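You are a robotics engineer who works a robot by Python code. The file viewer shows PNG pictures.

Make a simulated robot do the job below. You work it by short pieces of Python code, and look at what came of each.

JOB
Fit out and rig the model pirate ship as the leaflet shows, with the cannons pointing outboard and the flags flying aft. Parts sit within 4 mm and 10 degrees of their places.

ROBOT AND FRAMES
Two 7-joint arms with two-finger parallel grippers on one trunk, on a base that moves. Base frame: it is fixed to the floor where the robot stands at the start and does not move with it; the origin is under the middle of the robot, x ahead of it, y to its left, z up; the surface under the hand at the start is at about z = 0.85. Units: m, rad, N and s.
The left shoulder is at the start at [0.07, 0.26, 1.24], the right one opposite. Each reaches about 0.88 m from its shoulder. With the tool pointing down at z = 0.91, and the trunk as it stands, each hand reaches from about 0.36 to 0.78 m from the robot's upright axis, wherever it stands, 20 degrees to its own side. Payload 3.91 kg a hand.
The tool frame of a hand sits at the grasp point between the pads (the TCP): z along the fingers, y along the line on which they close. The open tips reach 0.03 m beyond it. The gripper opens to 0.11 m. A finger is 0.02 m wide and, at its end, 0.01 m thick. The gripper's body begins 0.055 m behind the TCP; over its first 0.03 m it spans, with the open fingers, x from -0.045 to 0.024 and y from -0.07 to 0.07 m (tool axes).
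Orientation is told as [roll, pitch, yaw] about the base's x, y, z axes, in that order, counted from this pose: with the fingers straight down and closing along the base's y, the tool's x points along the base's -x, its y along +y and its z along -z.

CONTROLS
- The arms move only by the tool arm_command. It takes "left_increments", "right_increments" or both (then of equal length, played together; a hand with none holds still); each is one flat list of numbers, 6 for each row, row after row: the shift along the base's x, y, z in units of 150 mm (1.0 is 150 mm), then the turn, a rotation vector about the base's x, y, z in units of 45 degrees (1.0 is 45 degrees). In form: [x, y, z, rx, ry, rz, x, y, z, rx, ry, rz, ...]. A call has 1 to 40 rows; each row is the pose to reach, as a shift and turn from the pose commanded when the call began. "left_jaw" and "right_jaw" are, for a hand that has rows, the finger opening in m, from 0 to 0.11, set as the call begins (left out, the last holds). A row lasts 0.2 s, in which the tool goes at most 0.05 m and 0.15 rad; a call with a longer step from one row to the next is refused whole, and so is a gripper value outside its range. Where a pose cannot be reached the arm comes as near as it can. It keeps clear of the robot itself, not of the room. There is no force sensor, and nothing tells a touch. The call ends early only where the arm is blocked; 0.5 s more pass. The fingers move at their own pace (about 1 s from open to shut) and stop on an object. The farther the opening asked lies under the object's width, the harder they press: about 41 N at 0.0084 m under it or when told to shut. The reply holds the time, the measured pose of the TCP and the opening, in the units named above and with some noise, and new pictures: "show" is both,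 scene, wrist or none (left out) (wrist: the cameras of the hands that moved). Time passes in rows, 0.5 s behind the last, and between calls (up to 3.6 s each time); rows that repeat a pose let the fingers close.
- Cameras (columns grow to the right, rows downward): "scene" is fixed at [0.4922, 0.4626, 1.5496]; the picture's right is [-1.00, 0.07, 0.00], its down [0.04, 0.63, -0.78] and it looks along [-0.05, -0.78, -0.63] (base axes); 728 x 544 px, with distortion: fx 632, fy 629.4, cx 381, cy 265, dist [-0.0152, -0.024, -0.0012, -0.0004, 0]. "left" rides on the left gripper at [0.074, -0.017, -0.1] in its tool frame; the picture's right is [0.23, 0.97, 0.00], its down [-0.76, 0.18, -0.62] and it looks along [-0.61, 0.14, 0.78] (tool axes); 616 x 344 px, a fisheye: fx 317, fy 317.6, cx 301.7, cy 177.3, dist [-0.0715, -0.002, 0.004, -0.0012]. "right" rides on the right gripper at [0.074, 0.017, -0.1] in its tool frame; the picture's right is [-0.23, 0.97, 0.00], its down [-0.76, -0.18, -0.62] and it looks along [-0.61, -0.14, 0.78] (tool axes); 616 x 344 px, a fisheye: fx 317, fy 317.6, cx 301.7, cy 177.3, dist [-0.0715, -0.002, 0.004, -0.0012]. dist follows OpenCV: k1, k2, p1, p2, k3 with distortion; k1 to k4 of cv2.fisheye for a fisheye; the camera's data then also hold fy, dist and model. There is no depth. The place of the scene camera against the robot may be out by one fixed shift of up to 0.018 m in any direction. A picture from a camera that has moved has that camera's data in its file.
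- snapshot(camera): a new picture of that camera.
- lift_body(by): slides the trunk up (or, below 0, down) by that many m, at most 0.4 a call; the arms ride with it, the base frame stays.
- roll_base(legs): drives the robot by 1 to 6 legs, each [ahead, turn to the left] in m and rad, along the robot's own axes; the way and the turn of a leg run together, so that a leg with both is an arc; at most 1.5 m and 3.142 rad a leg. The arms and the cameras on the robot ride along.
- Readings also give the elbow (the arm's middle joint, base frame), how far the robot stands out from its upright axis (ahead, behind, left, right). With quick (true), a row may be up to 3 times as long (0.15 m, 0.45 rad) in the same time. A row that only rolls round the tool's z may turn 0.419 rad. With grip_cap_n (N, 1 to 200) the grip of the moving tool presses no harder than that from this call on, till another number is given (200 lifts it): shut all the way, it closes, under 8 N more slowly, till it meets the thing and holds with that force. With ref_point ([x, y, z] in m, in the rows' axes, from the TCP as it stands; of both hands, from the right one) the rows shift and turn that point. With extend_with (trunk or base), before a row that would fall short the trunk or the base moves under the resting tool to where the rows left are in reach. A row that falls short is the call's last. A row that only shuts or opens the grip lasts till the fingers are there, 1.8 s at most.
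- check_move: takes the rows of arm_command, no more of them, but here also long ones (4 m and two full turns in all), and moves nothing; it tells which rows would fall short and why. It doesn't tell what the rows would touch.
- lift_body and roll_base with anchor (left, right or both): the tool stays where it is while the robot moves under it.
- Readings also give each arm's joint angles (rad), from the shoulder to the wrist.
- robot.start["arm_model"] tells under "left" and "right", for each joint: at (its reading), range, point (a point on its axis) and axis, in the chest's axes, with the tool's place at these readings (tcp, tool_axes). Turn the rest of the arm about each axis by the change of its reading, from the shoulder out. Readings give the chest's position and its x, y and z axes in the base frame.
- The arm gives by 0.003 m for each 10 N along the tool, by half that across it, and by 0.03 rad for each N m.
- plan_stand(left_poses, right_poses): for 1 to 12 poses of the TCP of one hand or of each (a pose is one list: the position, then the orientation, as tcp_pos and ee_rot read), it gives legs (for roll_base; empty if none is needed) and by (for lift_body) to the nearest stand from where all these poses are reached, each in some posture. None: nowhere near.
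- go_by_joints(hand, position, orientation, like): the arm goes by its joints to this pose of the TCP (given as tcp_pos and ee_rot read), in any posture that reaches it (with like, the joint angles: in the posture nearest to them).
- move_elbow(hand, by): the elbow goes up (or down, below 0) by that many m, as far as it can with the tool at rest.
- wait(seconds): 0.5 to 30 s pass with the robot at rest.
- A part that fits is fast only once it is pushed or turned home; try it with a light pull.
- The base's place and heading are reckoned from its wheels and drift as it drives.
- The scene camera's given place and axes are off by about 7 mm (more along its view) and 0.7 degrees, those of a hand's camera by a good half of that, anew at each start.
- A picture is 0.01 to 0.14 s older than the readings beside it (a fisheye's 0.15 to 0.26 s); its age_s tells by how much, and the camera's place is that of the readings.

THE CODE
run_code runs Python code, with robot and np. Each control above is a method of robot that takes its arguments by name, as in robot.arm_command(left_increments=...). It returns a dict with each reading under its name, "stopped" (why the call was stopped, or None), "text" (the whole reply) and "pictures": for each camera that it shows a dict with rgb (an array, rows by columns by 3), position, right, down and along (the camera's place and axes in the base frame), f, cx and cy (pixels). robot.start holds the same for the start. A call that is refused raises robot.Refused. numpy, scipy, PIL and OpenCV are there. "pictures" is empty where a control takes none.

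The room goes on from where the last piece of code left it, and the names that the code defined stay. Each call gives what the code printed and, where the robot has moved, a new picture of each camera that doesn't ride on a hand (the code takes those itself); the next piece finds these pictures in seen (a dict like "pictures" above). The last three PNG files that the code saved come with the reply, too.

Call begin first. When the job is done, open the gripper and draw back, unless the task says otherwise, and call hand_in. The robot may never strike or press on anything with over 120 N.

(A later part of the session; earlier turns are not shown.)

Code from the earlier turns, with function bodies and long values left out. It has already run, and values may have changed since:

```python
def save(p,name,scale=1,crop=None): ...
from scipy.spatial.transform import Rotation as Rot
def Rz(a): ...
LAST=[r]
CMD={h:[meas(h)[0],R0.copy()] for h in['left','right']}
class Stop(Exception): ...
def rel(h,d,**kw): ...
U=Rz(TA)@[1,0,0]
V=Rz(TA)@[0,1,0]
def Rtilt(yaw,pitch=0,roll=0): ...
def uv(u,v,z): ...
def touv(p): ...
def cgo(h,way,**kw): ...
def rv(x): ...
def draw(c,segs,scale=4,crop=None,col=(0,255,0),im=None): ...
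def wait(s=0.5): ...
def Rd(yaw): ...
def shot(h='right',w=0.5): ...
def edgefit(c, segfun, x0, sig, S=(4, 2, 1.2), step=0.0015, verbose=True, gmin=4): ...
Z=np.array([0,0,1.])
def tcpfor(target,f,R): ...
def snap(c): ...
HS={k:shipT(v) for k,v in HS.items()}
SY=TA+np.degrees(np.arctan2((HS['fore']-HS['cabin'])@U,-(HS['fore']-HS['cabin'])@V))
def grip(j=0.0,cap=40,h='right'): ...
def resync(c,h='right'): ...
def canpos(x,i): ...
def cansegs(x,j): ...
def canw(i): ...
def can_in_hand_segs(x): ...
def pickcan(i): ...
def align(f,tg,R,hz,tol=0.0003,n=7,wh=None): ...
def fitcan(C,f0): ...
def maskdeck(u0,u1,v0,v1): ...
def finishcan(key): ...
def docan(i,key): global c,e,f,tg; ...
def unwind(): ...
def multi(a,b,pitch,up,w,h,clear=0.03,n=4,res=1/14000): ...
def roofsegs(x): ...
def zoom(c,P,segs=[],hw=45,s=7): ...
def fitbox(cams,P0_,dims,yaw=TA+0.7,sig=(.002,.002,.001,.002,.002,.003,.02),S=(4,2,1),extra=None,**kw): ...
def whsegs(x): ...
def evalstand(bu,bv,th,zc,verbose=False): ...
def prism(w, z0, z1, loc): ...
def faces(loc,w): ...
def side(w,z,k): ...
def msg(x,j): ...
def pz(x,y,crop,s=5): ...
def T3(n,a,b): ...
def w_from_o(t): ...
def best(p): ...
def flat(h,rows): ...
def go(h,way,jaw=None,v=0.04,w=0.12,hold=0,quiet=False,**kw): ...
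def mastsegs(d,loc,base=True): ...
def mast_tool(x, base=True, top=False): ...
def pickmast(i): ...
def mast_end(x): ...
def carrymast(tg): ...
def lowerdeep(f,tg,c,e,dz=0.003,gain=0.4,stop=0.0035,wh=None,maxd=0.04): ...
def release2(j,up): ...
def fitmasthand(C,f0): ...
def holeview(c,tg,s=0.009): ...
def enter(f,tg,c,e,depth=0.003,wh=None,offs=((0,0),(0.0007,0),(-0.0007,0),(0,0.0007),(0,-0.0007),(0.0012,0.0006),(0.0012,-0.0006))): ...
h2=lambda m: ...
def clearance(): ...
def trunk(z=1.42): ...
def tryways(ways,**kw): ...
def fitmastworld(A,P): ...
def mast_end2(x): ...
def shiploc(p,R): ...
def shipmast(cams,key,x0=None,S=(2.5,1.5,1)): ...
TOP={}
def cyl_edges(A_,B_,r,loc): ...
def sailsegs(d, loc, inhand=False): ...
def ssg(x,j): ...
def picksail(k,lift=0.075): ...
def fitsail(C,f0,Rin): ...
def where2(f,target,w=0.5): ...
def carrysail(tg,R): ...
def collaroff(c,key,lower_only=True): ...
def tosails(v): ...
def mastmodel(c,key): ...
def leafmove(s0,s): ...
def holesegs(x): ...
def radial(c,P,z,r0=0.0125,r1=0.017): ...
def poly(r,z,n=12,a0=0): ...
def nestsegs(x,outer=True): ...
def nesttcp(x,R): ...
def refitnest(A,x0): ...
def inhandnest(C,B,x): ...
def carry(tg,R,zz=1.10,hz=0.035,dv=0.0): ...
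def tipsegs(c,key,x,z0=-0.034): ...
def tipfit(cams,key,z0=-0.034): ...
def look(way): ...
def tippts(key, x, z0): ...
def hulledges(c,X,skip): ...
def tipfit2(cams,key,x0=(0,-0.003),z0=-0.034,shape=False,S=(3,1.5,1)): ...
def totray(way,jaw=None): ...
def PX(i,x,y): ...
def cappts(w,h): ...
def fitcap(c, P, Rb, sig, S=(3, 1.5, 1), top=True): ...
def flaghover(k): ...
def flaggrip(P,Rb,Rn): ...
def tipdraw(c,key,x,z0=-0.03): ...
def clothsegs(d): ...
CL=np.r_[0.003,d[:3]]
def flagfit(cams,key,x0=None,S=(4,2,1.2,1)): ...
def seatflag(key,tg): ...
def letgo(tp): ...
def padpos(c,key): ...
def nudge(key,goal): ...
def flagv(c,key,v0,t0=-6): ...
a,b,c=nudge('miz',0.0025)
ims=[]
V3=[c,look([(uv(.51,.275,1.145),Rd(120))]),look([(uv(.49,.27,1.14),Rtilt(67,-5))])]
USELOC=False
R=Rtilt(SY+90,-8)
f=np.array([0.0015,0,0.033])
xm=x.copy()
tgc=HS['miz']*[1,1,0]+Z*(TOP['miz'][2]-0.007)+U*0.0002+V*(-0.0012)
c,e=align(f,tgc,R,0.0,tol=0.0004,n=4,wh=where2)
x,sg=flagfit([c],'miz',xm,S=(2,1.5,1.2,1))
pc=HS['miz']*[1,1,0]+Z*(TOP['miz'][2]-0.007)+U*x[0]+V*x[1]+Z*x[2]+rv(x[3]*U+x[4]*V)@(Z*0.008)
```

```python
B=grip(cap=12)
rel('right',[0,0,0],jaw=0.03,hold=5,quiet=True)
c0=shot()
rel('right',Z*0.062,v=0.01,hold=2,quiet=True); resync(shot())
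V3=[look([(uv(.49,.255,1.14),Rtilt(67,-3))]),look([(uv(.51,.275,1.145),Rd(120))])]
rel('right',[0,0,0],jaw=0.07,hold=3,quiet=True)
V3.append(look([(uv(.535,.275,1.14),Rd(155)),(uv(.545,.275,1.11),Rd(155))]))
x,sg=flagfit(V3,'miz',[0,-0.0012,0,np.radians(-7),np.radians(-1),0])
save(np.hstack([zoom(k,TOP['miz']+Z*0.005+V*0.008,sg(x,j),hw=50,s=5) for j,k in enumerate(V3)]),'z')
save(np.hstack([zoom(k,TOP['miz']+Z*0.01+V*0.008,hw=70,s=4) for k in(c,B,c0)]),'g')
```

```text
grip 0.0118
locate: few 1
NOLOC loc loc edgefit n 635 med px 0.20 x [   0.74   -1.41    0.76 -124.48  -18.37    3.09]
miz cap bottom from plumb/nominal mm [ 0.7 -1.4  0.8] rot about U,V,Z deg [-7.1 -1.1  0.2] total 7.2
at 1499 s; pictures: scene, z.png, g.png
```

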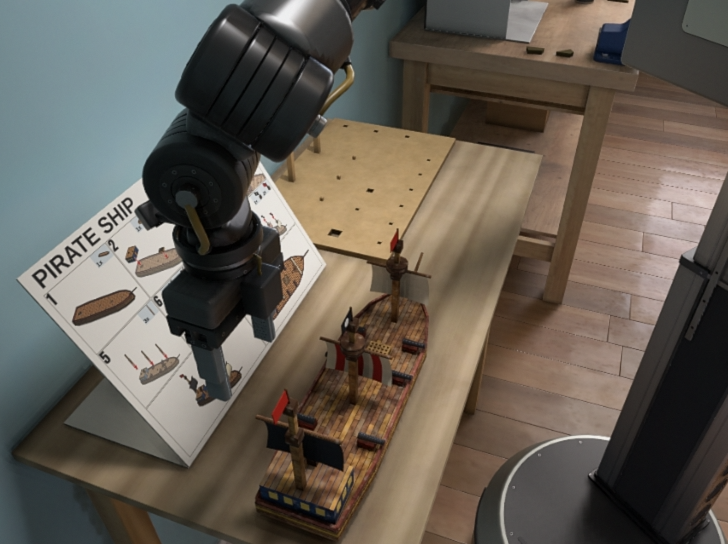

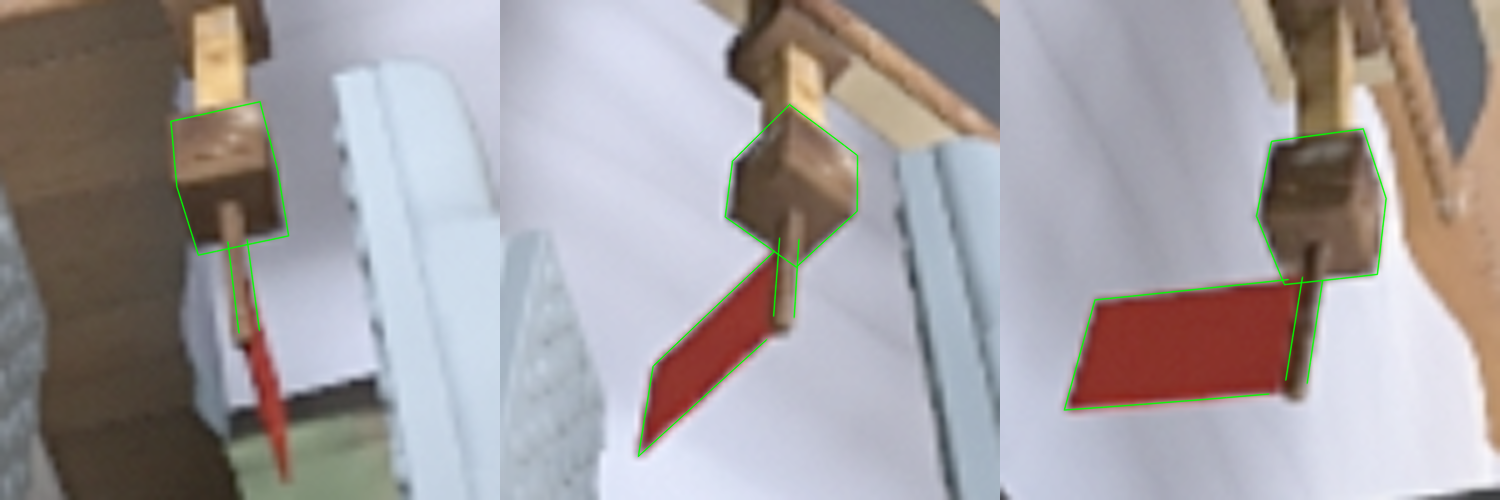

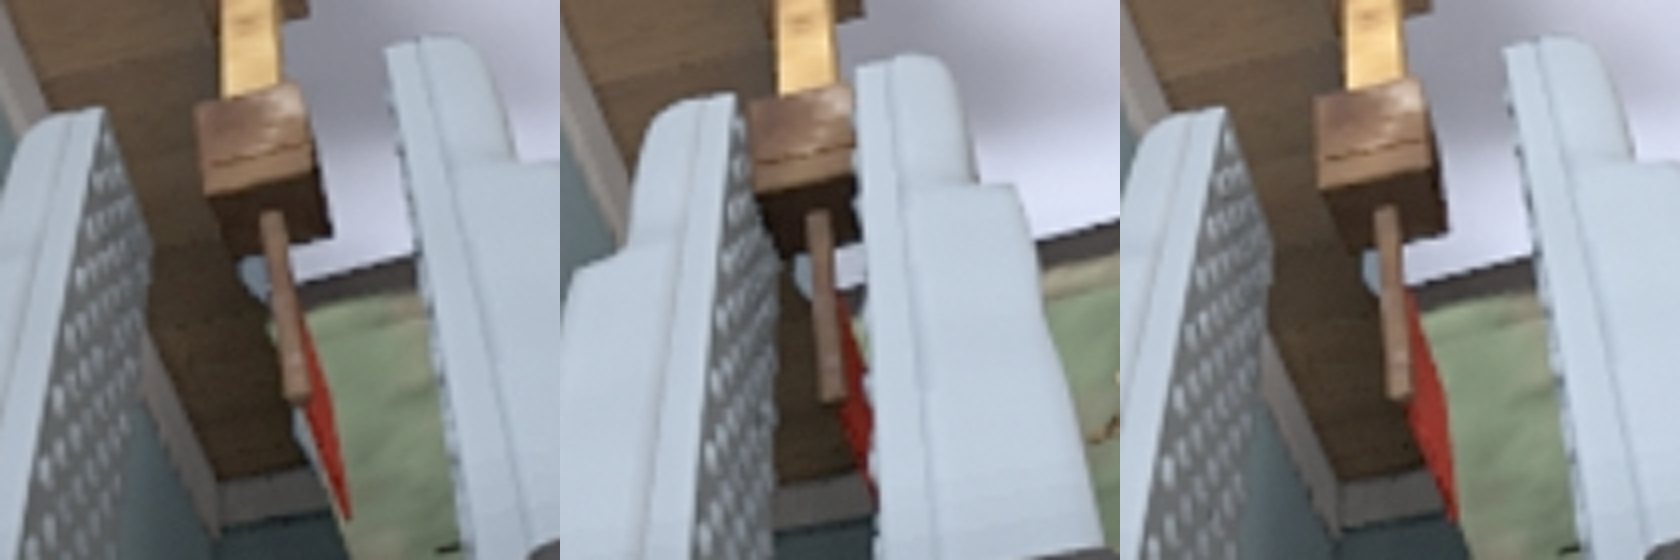

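```python
def trueup(key,v0,goal=0.0026):
    global USELOC,f,R
    USELOC=True; R=Rtilt(SY+90,-8); f=np.array([0.0015,0,0.033])
    b=HS[key]*[1,1,0]+Z*(TOP[key][2]-0.007); tgc=b+V*v0
    H=tcpfor(tgc+Z*0.06,f,R); u,v,z=touv(CMD['right'][0])
    zs=1.14 if v>0.2 else max(z,H[2])
    cgo('right',[(uv(u,v,zs),CMD['right'][1]),(uv(0.51,touv(H)[1],zs),Rd(100) if v>0.2 else R),(H,R)],jaw=0.03,quiet=True,v=0.02,hold=3)
    resync(shot())
    c,e=align(f,tgc,R,0.04,tol=0.0006,n=2,wh=where2)
    c,e=align(f,tgc,R,0.0,tol=0.0004,n=4,wh=where2)
    x,sg=flagfit([c],key,[0,v0,0,np.radians(-6),0,0],S=(2.5,1.5,1.2,1))
    if abs(x[0]-touv(e)[0])>0.0015: save(draw(c,sg(x,0),2),'w'); raise Stop()
    B=grip(cap=12); c,e0=where2(f,tgc); pics=[c]
    for tv in (0.0,goal):
        for k in range(5):
            c,e=where2(f,tgc); d=touv(e-e0); need=(tv-v0)-d[1]
            if need<0.0004: break
            rel('right',V*min(need*0.8,0.0022)-U*0.4*touv(e)[0]-Z*0.4*d[2],v=0.001,hold=2,quiet=True)
    pics.append(c)
    for k in range(3):
        d=touv(e-e0); need=(-0.001-v0)-d[1]
        rel('right',V*need*0.7-U*0.5*touv(e)[0]-Z*0.5*d[2],v=0.001,hold=2,quiet=True); c,e=where2(f,tgc)
        if abs((-0.001-v0)-touv(e-e0)[1])<0.0006 and abs(touv(e)[0])<0.0006: break
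    rel('right',[0,0,0],jaw=0.03,hold=5,quiet=True); c,e=where2(f,tgc); pics.append(c)
    rel('right',Z*0.062,v=0.01,hold=2,quiet=True); c,e=where2(f,tgc); resync(c)
    return pics,c
pics,c=trueup('main',-0.0031)
x,sg=flagfit([pics[-1],c],'main',[0,-0.0017,0,np.radians(-6.5),0,0])
save(np.hstack([zoom(k,TOP['main']+Z*0.0+V*0.004,hw=70,s=3) for k in pics]),'g')
```

```text
(loc-read [0.1 0.3 0. ]) vs cmd [0.2 0.3 0. ] feat-target [ 0.71  0.96 59.04]
(loc-read [-1.  -0.4  0.3]) vs cmd [-0.3  0.3 -0.2] feat-target [-0.21  0.37 41.66]
(loc-read [-0.9 -0.4  0.4]) vs cmd [ 0.1 -0.   0.1] feat-target [-0.15  0.35 41.75]
(loc-read [-0.3  0.1  0.4]) vs cmd [ 0.1 -0.9  0.6] feat-target [ 0.02 -0.82  4.82]
(loc-read [-0.1  0.2  0.2]) vs cmd [ 0.1 -0.3  0. ] feat-target [ 0.13 -0.52  1.49]
(loc-read [0.3 0.3 0.2]) vs cmd [ 0.2  0.1 -0.5] feat-target [ 0.28 -0.04 -0.01]
edgefit n 146 med px 0.19 x [  -0.47   -3.72   -0.39 -143.3     9.23  -19.22]
main cap bottom from plumb/nominal mm [-0.5 -3.7 -0.4] rot about U,V,Z deg [-8.2  0.5 -1.1] total 8.3
grip 0.0123
(loc-read [-0.4 -0.3  0.3]) vs cmd [0.  0.6 1.1] feat-target [0.34 0.49 1.13]
(loc-read [-0.4 -0.3  0.2]) vs cmd [0.  0.6 1.1] feat-target [0.35 0.49 1.08]
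(loc-read [-0.1  0.   0.5]) vs cmd [-0.3  0.5  0.5] feat-target [-0.1   2.66  0.48]
(loc-read [0.  0.  0.3]) vs cmd [-0.5  0.8  0.3] feat-target [-0.35  3.66  0.6 ]
(loc-read [-0.4  0.3  0.3]) vs cmd [-0.5  0.8  0.3] feat-target [-0.33  3.69  0.62]
(loc-read [-0.1  0.4 -0. ]) vs cmd [-1.1  0.7  0.5] feat-target [-0.75  5.57  0.96]
(loc-read [-0.2 -0.2 -0.3]) vs cmd [-0.4  0.7  0.1] feat-target [0.18 6.06 0.66]
(loc-read [-0.6  0.2 -0.5]) vs cmd [-0.3  0.1  0.7] feat-target [0.25 3.05 1.44]
(loc-read [-0.4  0.1 -0.5]) vs cmd [-0.2  0.2  0.5] feat-target [0.33 3.16 1.3 ]
(loc-read [-0.5  0.6 -0.2]) vs cmd [-0.3  0.8 -0.6] feat-target [ 0.27  3.73 62.17]
edgefit n 273 med px 0.21 x [   0.06   -1.59    0.4  -109.91  -16.57  -40.08]
main cap bottom from plumb/nominal mm [ 0.1 -1.6  0.4] rot about U,V,Z deg [-6.3 -0.9 -2.3] total 6.8
at 1528 s; pictures: scene, g.png
```

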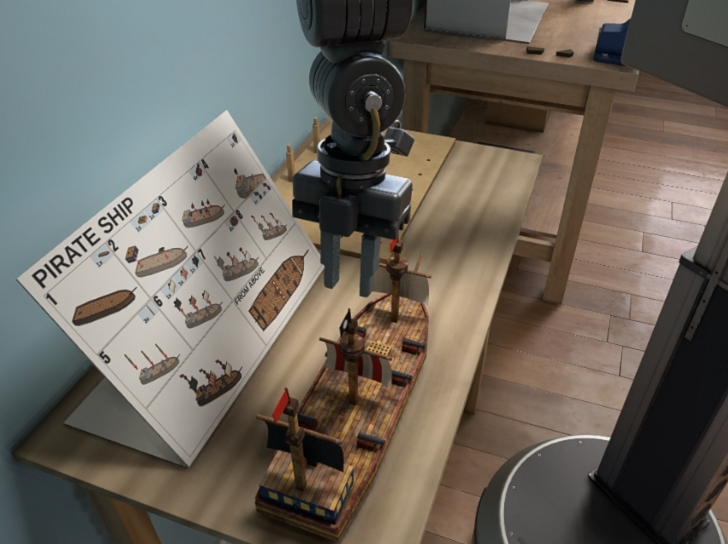

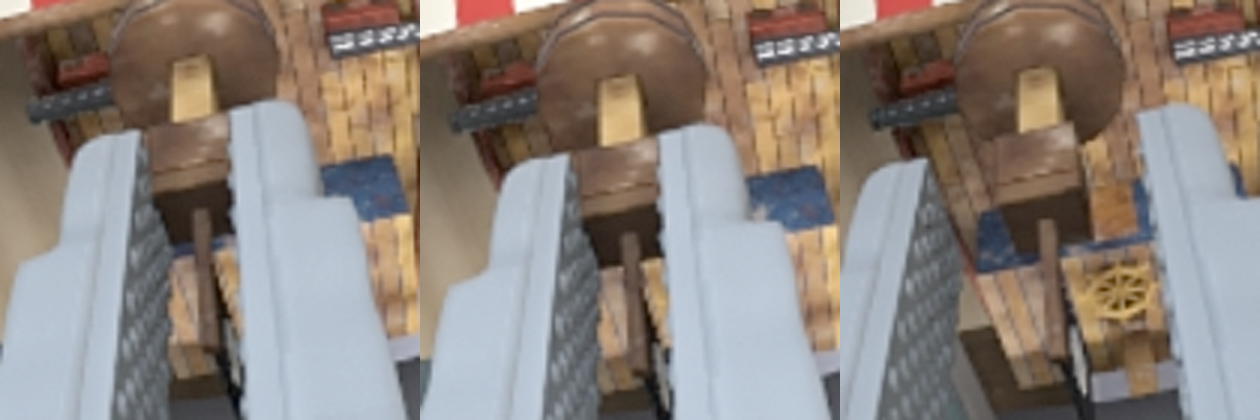

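```python
F2={'main':[c]}
pics,c=trueup('fore',-0.0028)
F2['fore']=[c]
cgo('right',[(uv(.50,-0.03,1.115),Rtilt(80,-4))],quiet=True,v=0.02,jaw=0.09,hold=3)
F2['fore'].append(look([(uv(.52,-.03,1.115),Rd(120))]))
F2['fore'].append(look([(uv(.55,-.025,1.115),Rd(155)),(uv(.55,-.025,1.075),Rd(155))]))
F2['main'].append(look([(uv(.55,.135,1.075),Rd(155))]))
F2['main'].append(look([(uv(.55,.135,1.115),Rd(155)),(uv(.53,.125,1.115),Rd(120))]))
F2['miz']=[look([(uv(.55,.2,1.145),Rd(120)),(uv(.52,.27,1.145),Rd(120))]),look([(uv(.545,.275,1.14),Rd(155)),(uv(.545,.275,1.11),Rd(155))])]
ims=[]
for key in('fore','main','miz'):
    x,sg=flagfit(F2[key],key,[0,-0.0016,0,np.radians(-6.8),0,0]); n=len(F2[key])
    ims.append(np.hstack([zoom(F2[key][j%n],TOP[key]+Z*0.005+V*0.006,sg(x,j%n),hw=45,s=5) for j in range(3)]))
save(np.vstack(ims),'z')
```

```text
(loc-read [-0.  -0.1 -0.1]) vs cmd [-0.1  0.  -0. ] feat-target [ 1.91 -0.95 59.96]
(loc-read [-0.1 -1.  -0.3]) vs cmd [-1.7 -0.2  0.7] feat-target [-1.47 -0.27 42.67]
(loc-read [ 0.  -0.8 -0.4]) vs cmd [ 0.1  0.2 -0. ] feat-target [-1.34 -0.07 42.66]
(loc-read [ 0.1 -0.6  0.1]) vs cmd [-0.3 -0.2  0.4] feat-target [-0.48 -0.22  4.7 ]
(loc-read [ 0.  -0.4 -0.3]) vs cmd [-0.4  0.1 -0.1] feat-target [-0.48  0.03  1.31]
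(loc-read [-0.4  0.   0.3]) vs cmd [0.1 0.3 0.9] feat-target [-0.03  0.29  1.27]
edgefit n 142 med px 0.24 x [ -0.51  -3.92   0.84 -92.21 -13.61  -2.08]
fore cap bottom from plumb/nominal mm [-0.5 -3.9  0.8] rot about U,V,Z deg [-5.3 -0.8 -0.1] total 5.3
grip 0.0117
(loc-read [ 0.1 -0.8 -0.5]) vs cmd [ 0.2  0.6 -0.7] feat-target [0.18 0.93 0.55]
(loc-read [ 0.1 -0.8 -0.5]) vs cmd [ 0.2  0.6 -0.7] feat-target [0.18 0.94 0.55]
(loc-read [ 0.3 -0.5  0.1]) vs cmd [ 0.3  0.3 -0.6] feat-target [0.21 2.76 0.67]
(loc-read [ 0.  -0.3  0.2]) vs cmd [ 0.3 -0.4 -0.5] feat-target [0.15 2.78 0.72]
(loc-read [ 0.2 -0.5  0.6]) vs cmd [ 0.2 -0.5 -0.4] feat-target [-0.09  3.51  0.78]
(loc-read [ 0.2 -0.4  0.6]) vs cmd [ 0.2 -0.5 -0.4] feat-target [-0.07  3.5   0.75]
(loc-read [-0.1 -1.   1.1]) vs cmd [ 1.4 -0.3 -0. ] feat-target [1.14 5.89 1.06]
(loc-read [-0.1 -1.2  0.4]) vs cmd [ 0.8 -0.8 -0. ] feat-target [0.11 5.78 0.87]
(loc-read [-0.  -1.1  1.4]) vs cmd [ 0.1 -0.2  0.7] feat-target [-0.62  6.76  1.46]
(loc-read [ 0.7 -0.7  0.6]) vs cmd [-0.1  0.2  0.4] feat-target [-0.53  4.35  0.73]
(loc-read [ 0.4 -0.   0.4]) vs cmd [0.4 0.5 0.5] feat-target [0.21 3.49 0.68]
(loc-read [0.4 0.  0.4]) vs cmd [0.5 1.1 0.5] feat-target [0.2  3.54 0.67]
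(loc-read [-0.2 -0.2 -0.4]) vs cmd [ 0.7  0.2 -0.8] feat-target [ 0.49  2.74 -0.67]
(loc-read [-0.1 -0.6 -0. ]) vs cmd [-0.3 -0.6 -1.2] feat-target [-0.6   1.94 60.89]
loc loc loc loc loc loc edgefit n 641 med px 0.30 x [  -0.52   -0.44    0.16 -115.21   -8.53  -12.27]
fore cap bottom from plumb/nominal mm [-0.5 -0.4  0.2] rot about U,V,Z deg [-6.6 -0.5 -0.7] total 6.7
edgefit n 622 med px 0.34 x [  0.09  -1.44  -0.63 -94.99  -8.14 -22.31]
main cap bottom from plumb/nominal mm [ 0.1 -1.4 -0.6] rot about U,V,Z deg [-5.4 -0.5 -1.3] total 5.6
edgefit n 501 med px 0.18 x [   0.1    -3.05    0.03 -106.31  -16.44   -4.16]
miz cap bottom from plumb/nominal mm [ 0.1 -3.   0. ] rot about U,V,Z deg [-6.1 -0.9 -0.2] total 6.2
at 1577 s; pictures: scene, z.png
```

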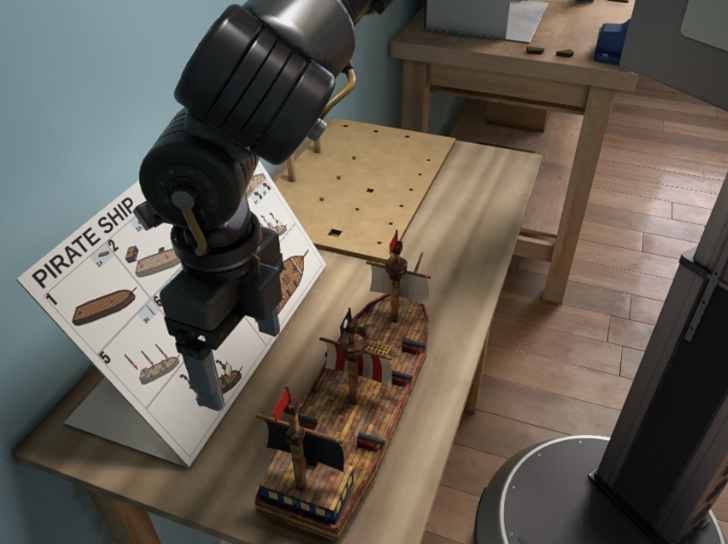

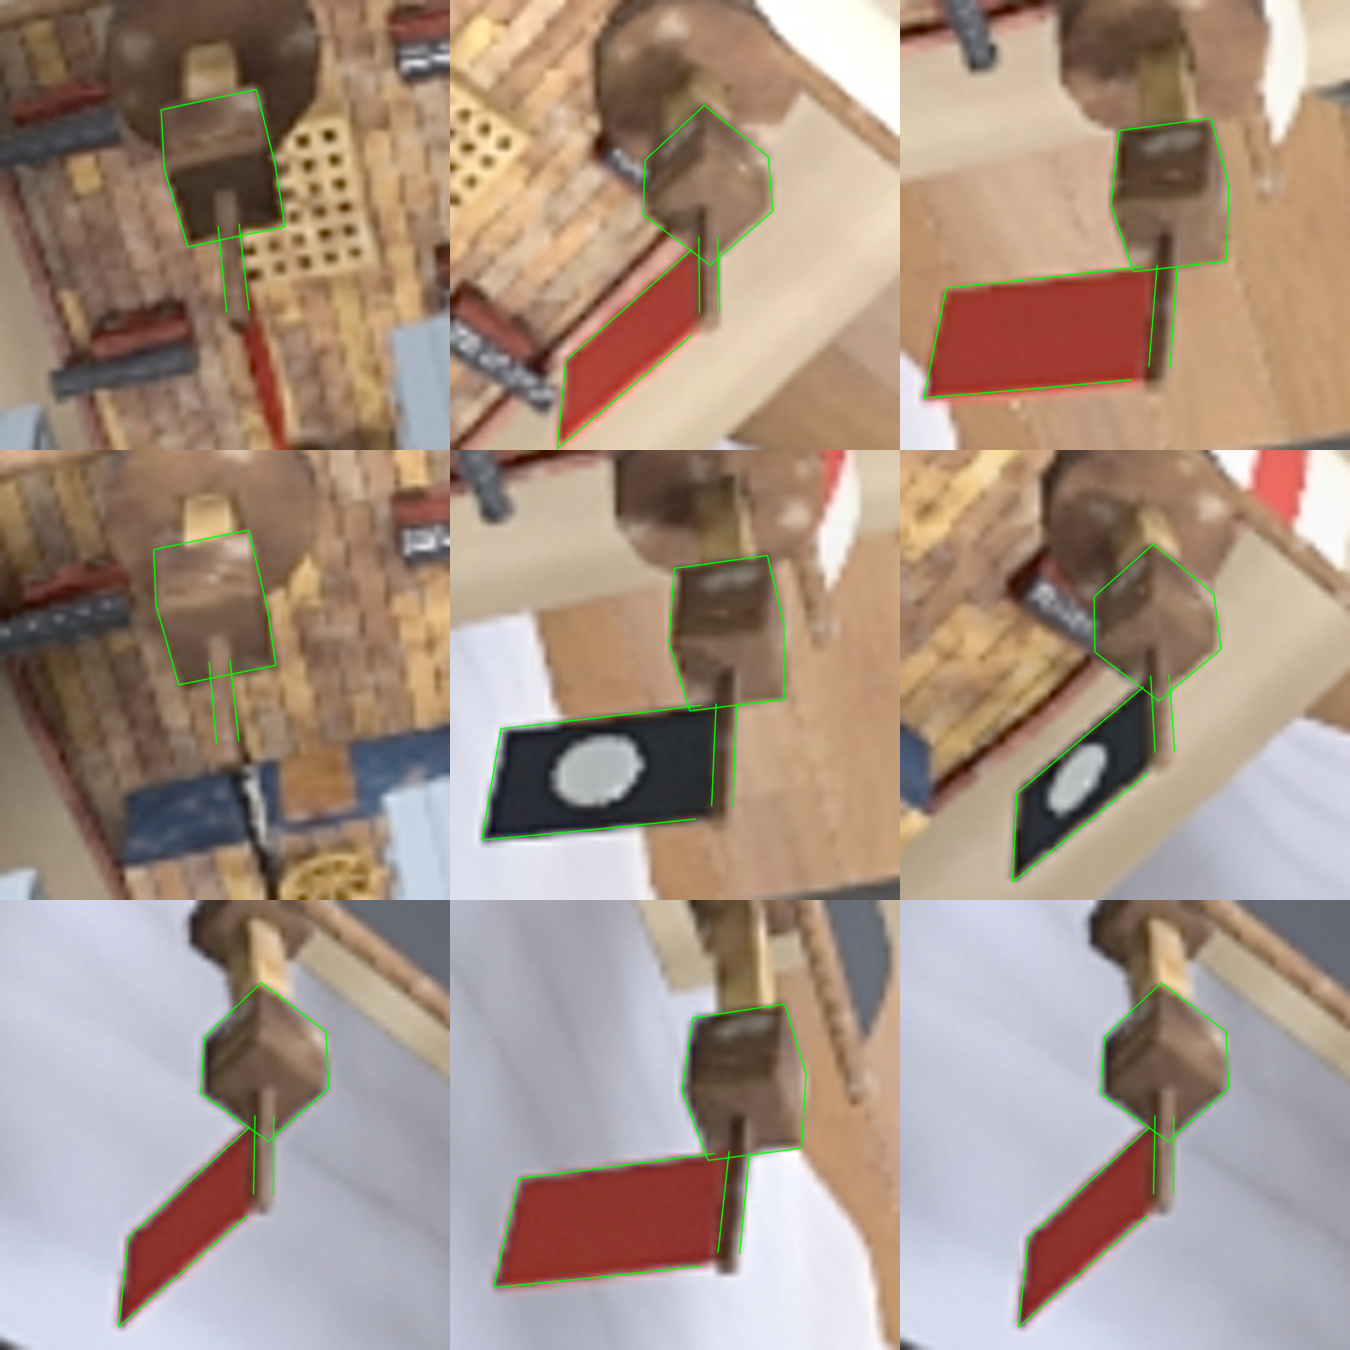

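```python
for k in range(4): wait(30)
F3={}
F3['miz']=[look([(uv(.545,.275,1.11),Rd(155))]),look([(uv(.545,.275,1.145),Rd(155)),(uv(.52,.27,1.145),Rd(120))]),look([(uv(.50,.235,1.145),Rd(70))])]
F3['main']=[look([(uv(.50,.12,1.14),Rd(70)),(uv(.495,.12,1.115),Rd(70))]),look([(uv(.53,.125,1.115),Rd(120))]),look([(uv(.55,.135,1.115),Rd(155)),(uv(.55,.135,1.075),Rd(155))])]
F3['fore']=[look([(uv(.55,-.025,1.075),Rd(155))]),look([(uv(.55,-.025,1.115),Rd(155)),(uv(.52,-.03,1.115),Rd(120))]),look([(uv(.495,-.04,1.115),Rd(70))])]
ims=[]
for key in('fore','main','miz'):
    x,sg=flagfit(F3[key],key,[0,-0.003,0,np.radians(-6),0,0]); n=len(F3[key])
    ims.append(np.hstack([zoom(F3[key][j%n],TOP[key]+Z*0.005+V*0.006,sg(x,j%n),hw=45,s=4) for j in range(3)]))
save(np.vstack(ims),'z')
ov=look([(uv(.52,0.0,1.14),Rd(110)),(uv(.53,.12,1.15),Rd(155))])
save(ov['rgb'],'w',2)
```

```text
loc loc loc loc loc loc loc loc loc edgefit n 677 med px 0.29 x [  -0.42   -0.54    0.19 -129.39  -10.85   -1.87]
fore cap bottom from plumb/nominal mm [-0.4 -0.5  0.2] rot about U,V,Z deg [-7.4 -0.6 -0.1] total 7.4
edgefit n 660 med px 0.20 x [   0.29   -2.08   -0.17 -122.43   -9.45    3.89]
main cap bottom from plumb/nominal mm [ 0.3 -2.1 -0.2] rot about U,V,Z deg [-7.  -0.5  0.2] total 7.0
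edgefit n 669 med px 0.21 x [   0.19   -3.17    0.37 -109.46   -5.02    8.37]
miz cap bottom from plumb/nominal mm [ 0.2 -3.2  0.4] rot about U,V,Z deg [-6.3 -0.3  0.5] total 6.3
loc
at 1723 s; pictures: scene, z.png, w.png
```

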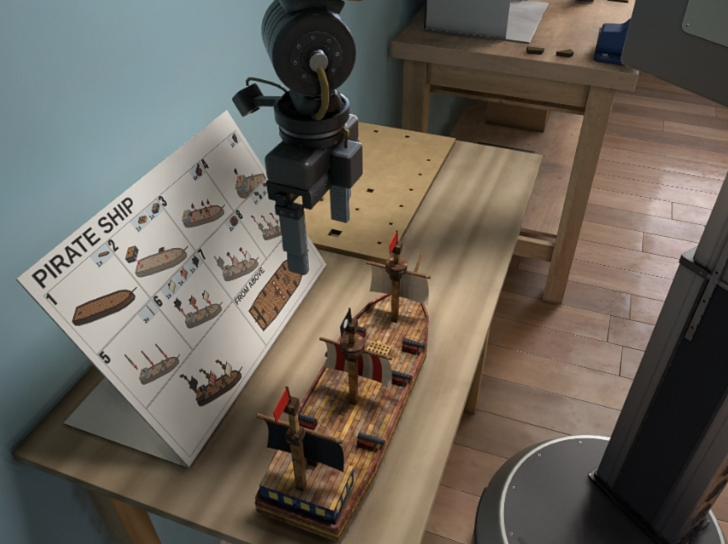

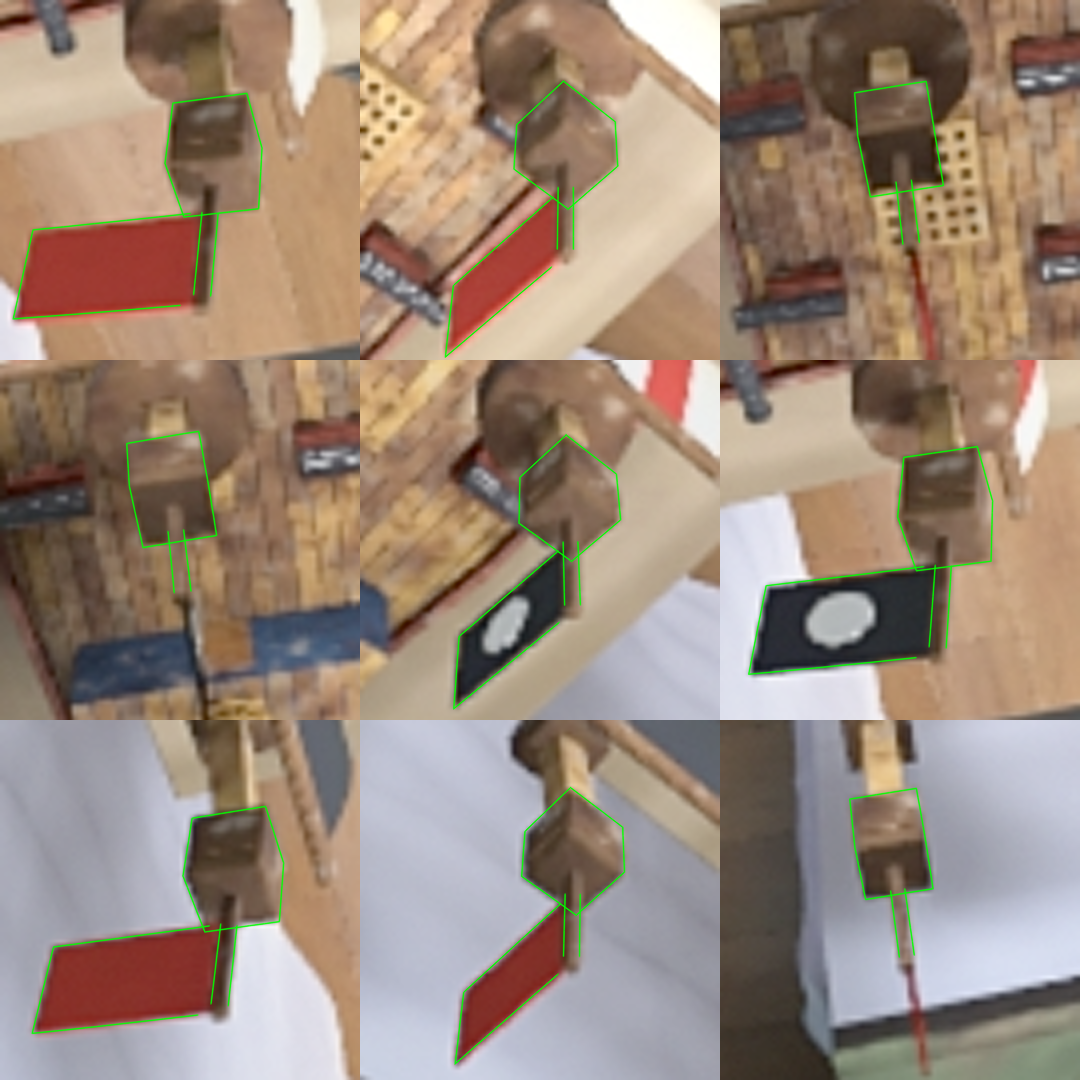

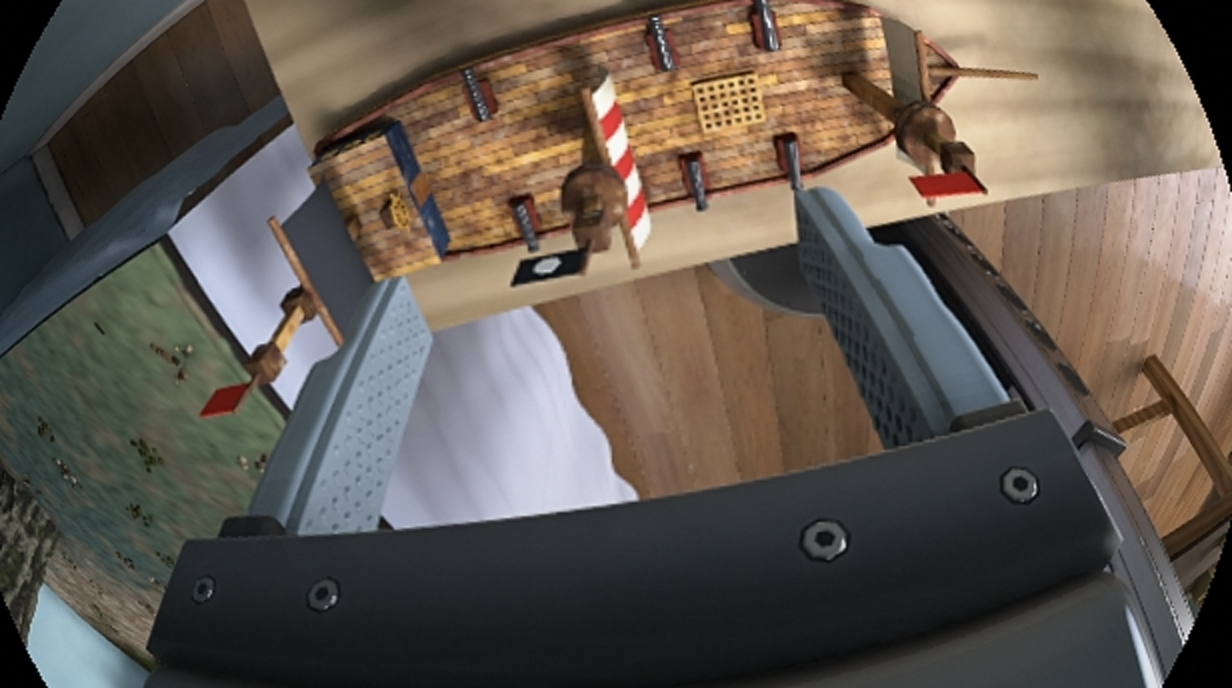

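```python
ims=[]
for key in('fore','main','miz'):
    cams=F3[key]; P=HS[key]*[1,1,0]+Z*(TOP[key][2]-0.0533+0.014); Rb=Rz(SY+90)
    def ysegs(x,j):
        Rr=rv(x[3]*V+x[4]*Z)@Rb; p=P+U*x[0]+V*x[1]+Z*x[2]; loc=Rr.T@(cams[j]['position']-p); s=[]
        for g in(-1,1):
            s+=cyl_edges((-0.009,g*0.024,-0.0067),(-0.009,g*0.046,-0.0067),0.0023,loc)
        return np.array(s)@Rr.T+p
    x=edgefit(cams,ysegs,[0,-0.0015,-0.0005,0,0],[.0005,.002,.002,.03,.05],S=(3,1.5,1),step=0.001,gmin=3,verbose=False)
    print(key,'yard offset mm',np.round(x[:3]*1000,1),'roll,yaw deg',np.round(np.degrees(x[3:]),1))
    S_=[list(ysegs(x,j)) for j in range(3)]
    if key!='miz':
        ns=lambda y,j: np.array(poly(0.0151,0))@Rz(SY).T+P+Z*0.012+U*y[0]+V*y[1]+Z*y[2]
        y=edgefit(cams,ns,[0,-0.001,0],[.002,.002,.002],S=(3,1.5,1),step=0.0006,gmin=3,verbose=False)
        print('  nest offset mm',np.round(y*1000,1))
        for j in range(3): S_[j]+=list(ns(y,j))
    ims.append(np.hstack([zoom(cams[j],P,S_[j],hw=80,s=3) for j in range(3)]))
save(np.vstack(ims),'z')
```

```text
fore yard offset mm [ 0.  -0.2 -2.1] roll,yaw deg [-0.8 -0.2]
  nest offset mm [-0.1 -0.6 -1.3]
main yard offset mm [ 0.  -1.4 -1.3] roll,yaw deg [-1.6 -0.7]
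  nest offset mm [ 0.2 -2.  -0.5]
miz yard offset mm [-0.  -2.1 -0.6] roll,yaw deg [-0.5  0.2]
at 1723 s; pictures: z.png
```

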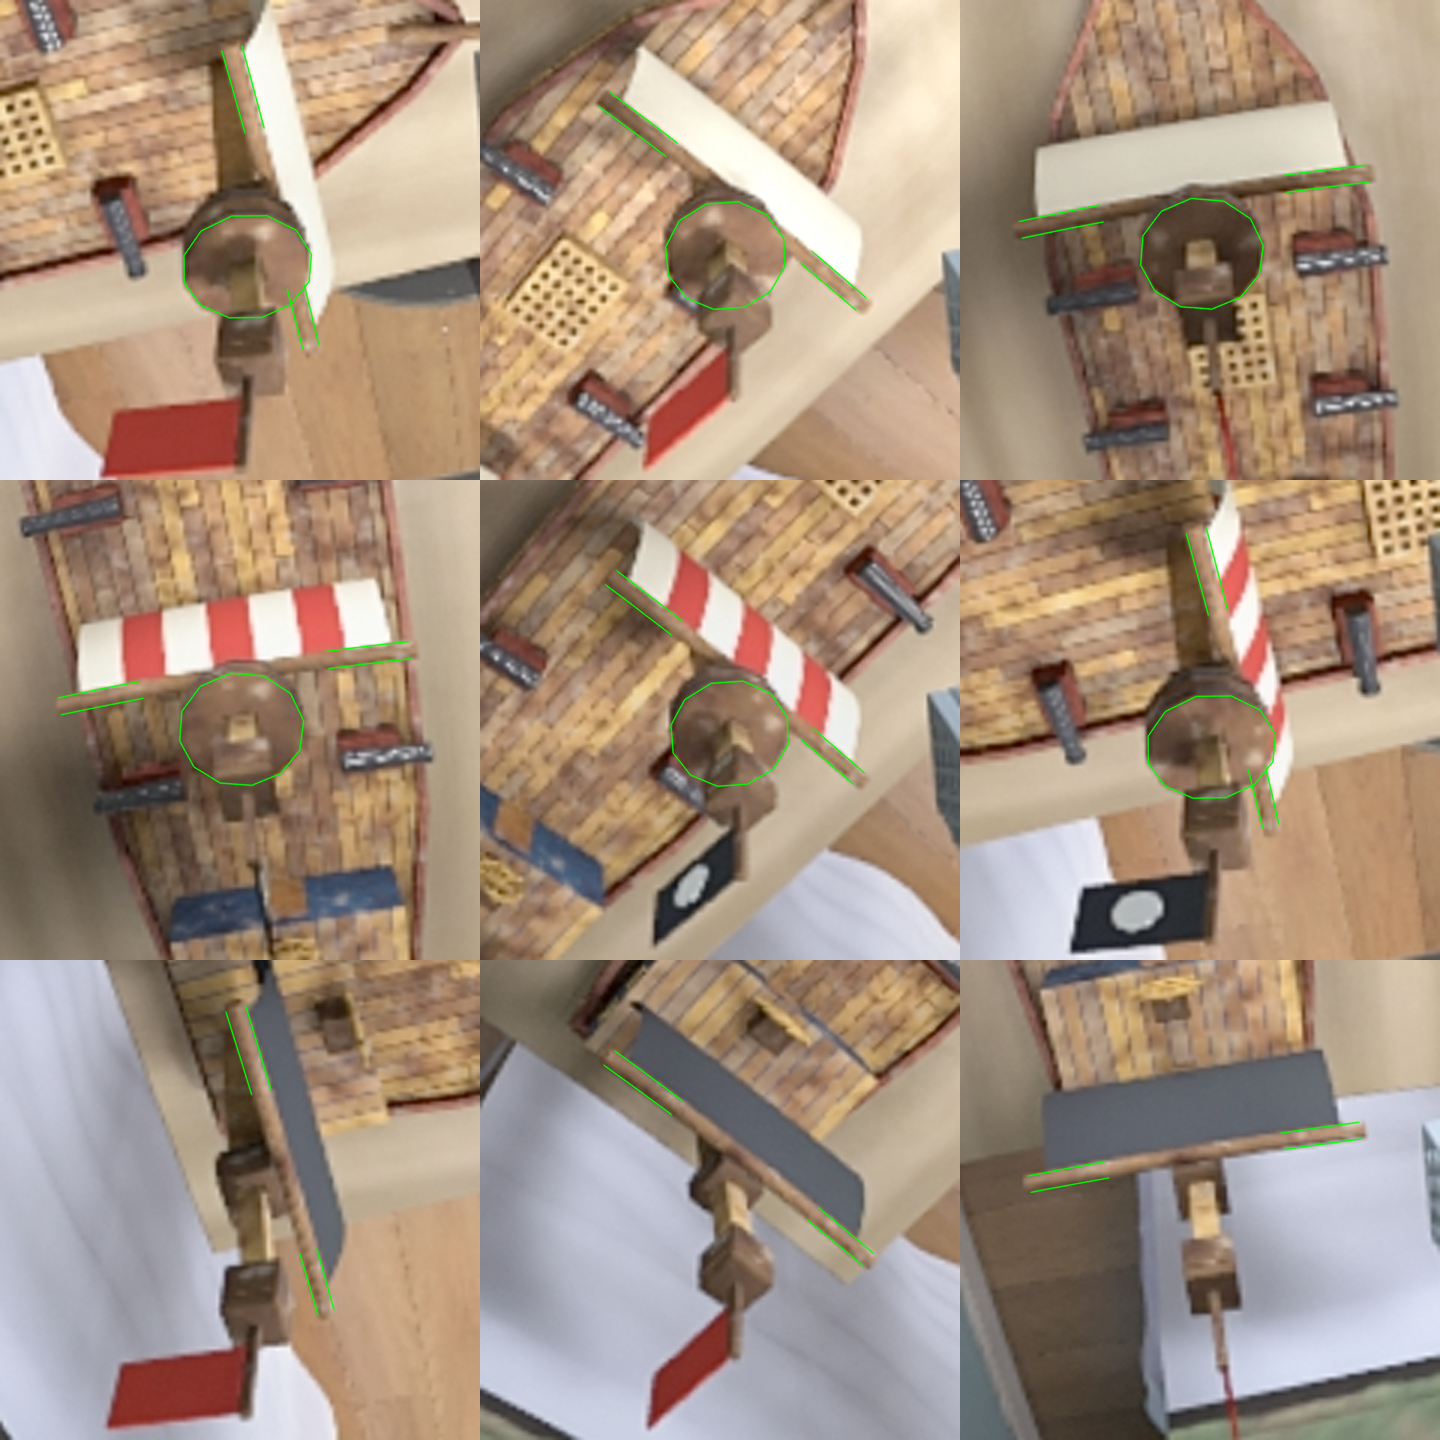

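```python
cgo('right',[(uv(.54,0.0,1.15),Rd(115)),(uv(.56,-.14,1.13),Rd(80))],quiet=True,jaw=0.11)
trunk(1.42)
tryways([[(uv(.62,-.28,z),Rd(67)),(uv(.58,-.45,1.08),Rd(40))] for z in(1.06,1.03,1.1)],hold=2)
wait(2)
s=snap('scene'); save(s['rgb'],'s',3,(220,200,480,544))
print(LAST[0]['text'])
```

```text
q [1.426, 2.119, -1.868, 2.257, -1.194, -0.199, 1.504]
time_s: 1731.6
left_tcp_pos: [0.0975, 0.2837, 1.3407]
left_ee_rot: [0.001, 0.0, 2.105]
left_gripper_width: 0.11
left_joint angles: [2.569, 0.944, -2.142, 2.395, -1.367, 0.572, -1.798]
left_elbow: [-0.1257, 0.3831, 1.6177]
right_tcp_pos: [0.3587, -0.6397, 1.0816]
right_ee_rot: [0.004, 0.001, 0.689]
right_gripper_width: 0.1095
right_joint angles: [1.426, 2.119, -1.868, 2.257, -1.194, -0.199, 1.504]
right_elbow: [0.1846, -0.7693, 1.4383]
trunk travel left (down, up): [-0.934, 0.006]
robot x, y, heading: [-0.0317, -0.1967, 0.536]
stands out: [0.428, 0.284, 0.628, 0.666]
chest position: [-0.0328, -0.2009, 1.4223]
chest axes: [[0.861, 0.5087, 0.0], [-0.5087, 0.861, 0.0001], [0.0001, 0.0, 1.0]]
at 1732 s; pictures: scene, s.png
```

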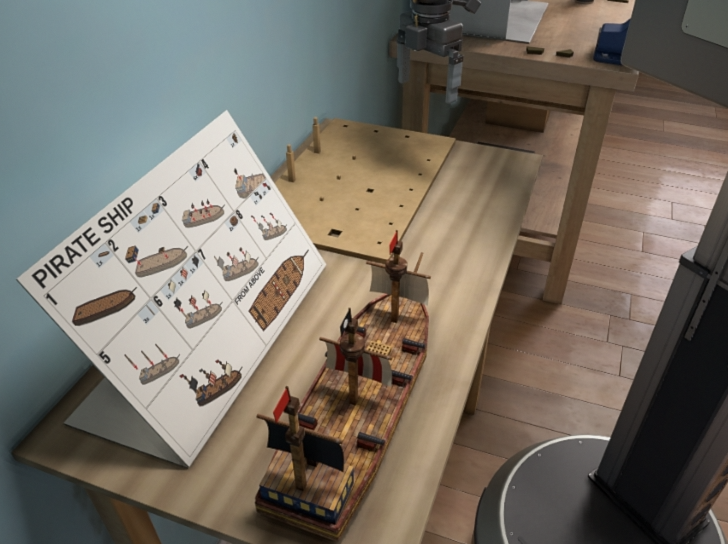

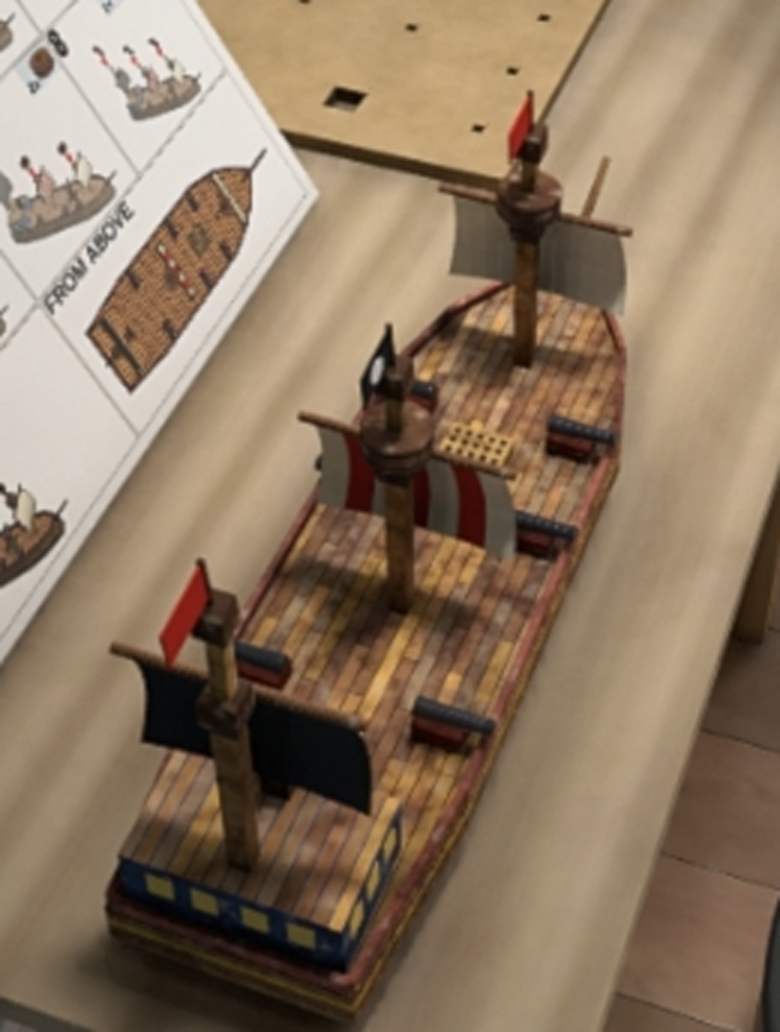

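Request:
hand_in()

```text
Handed in.
```

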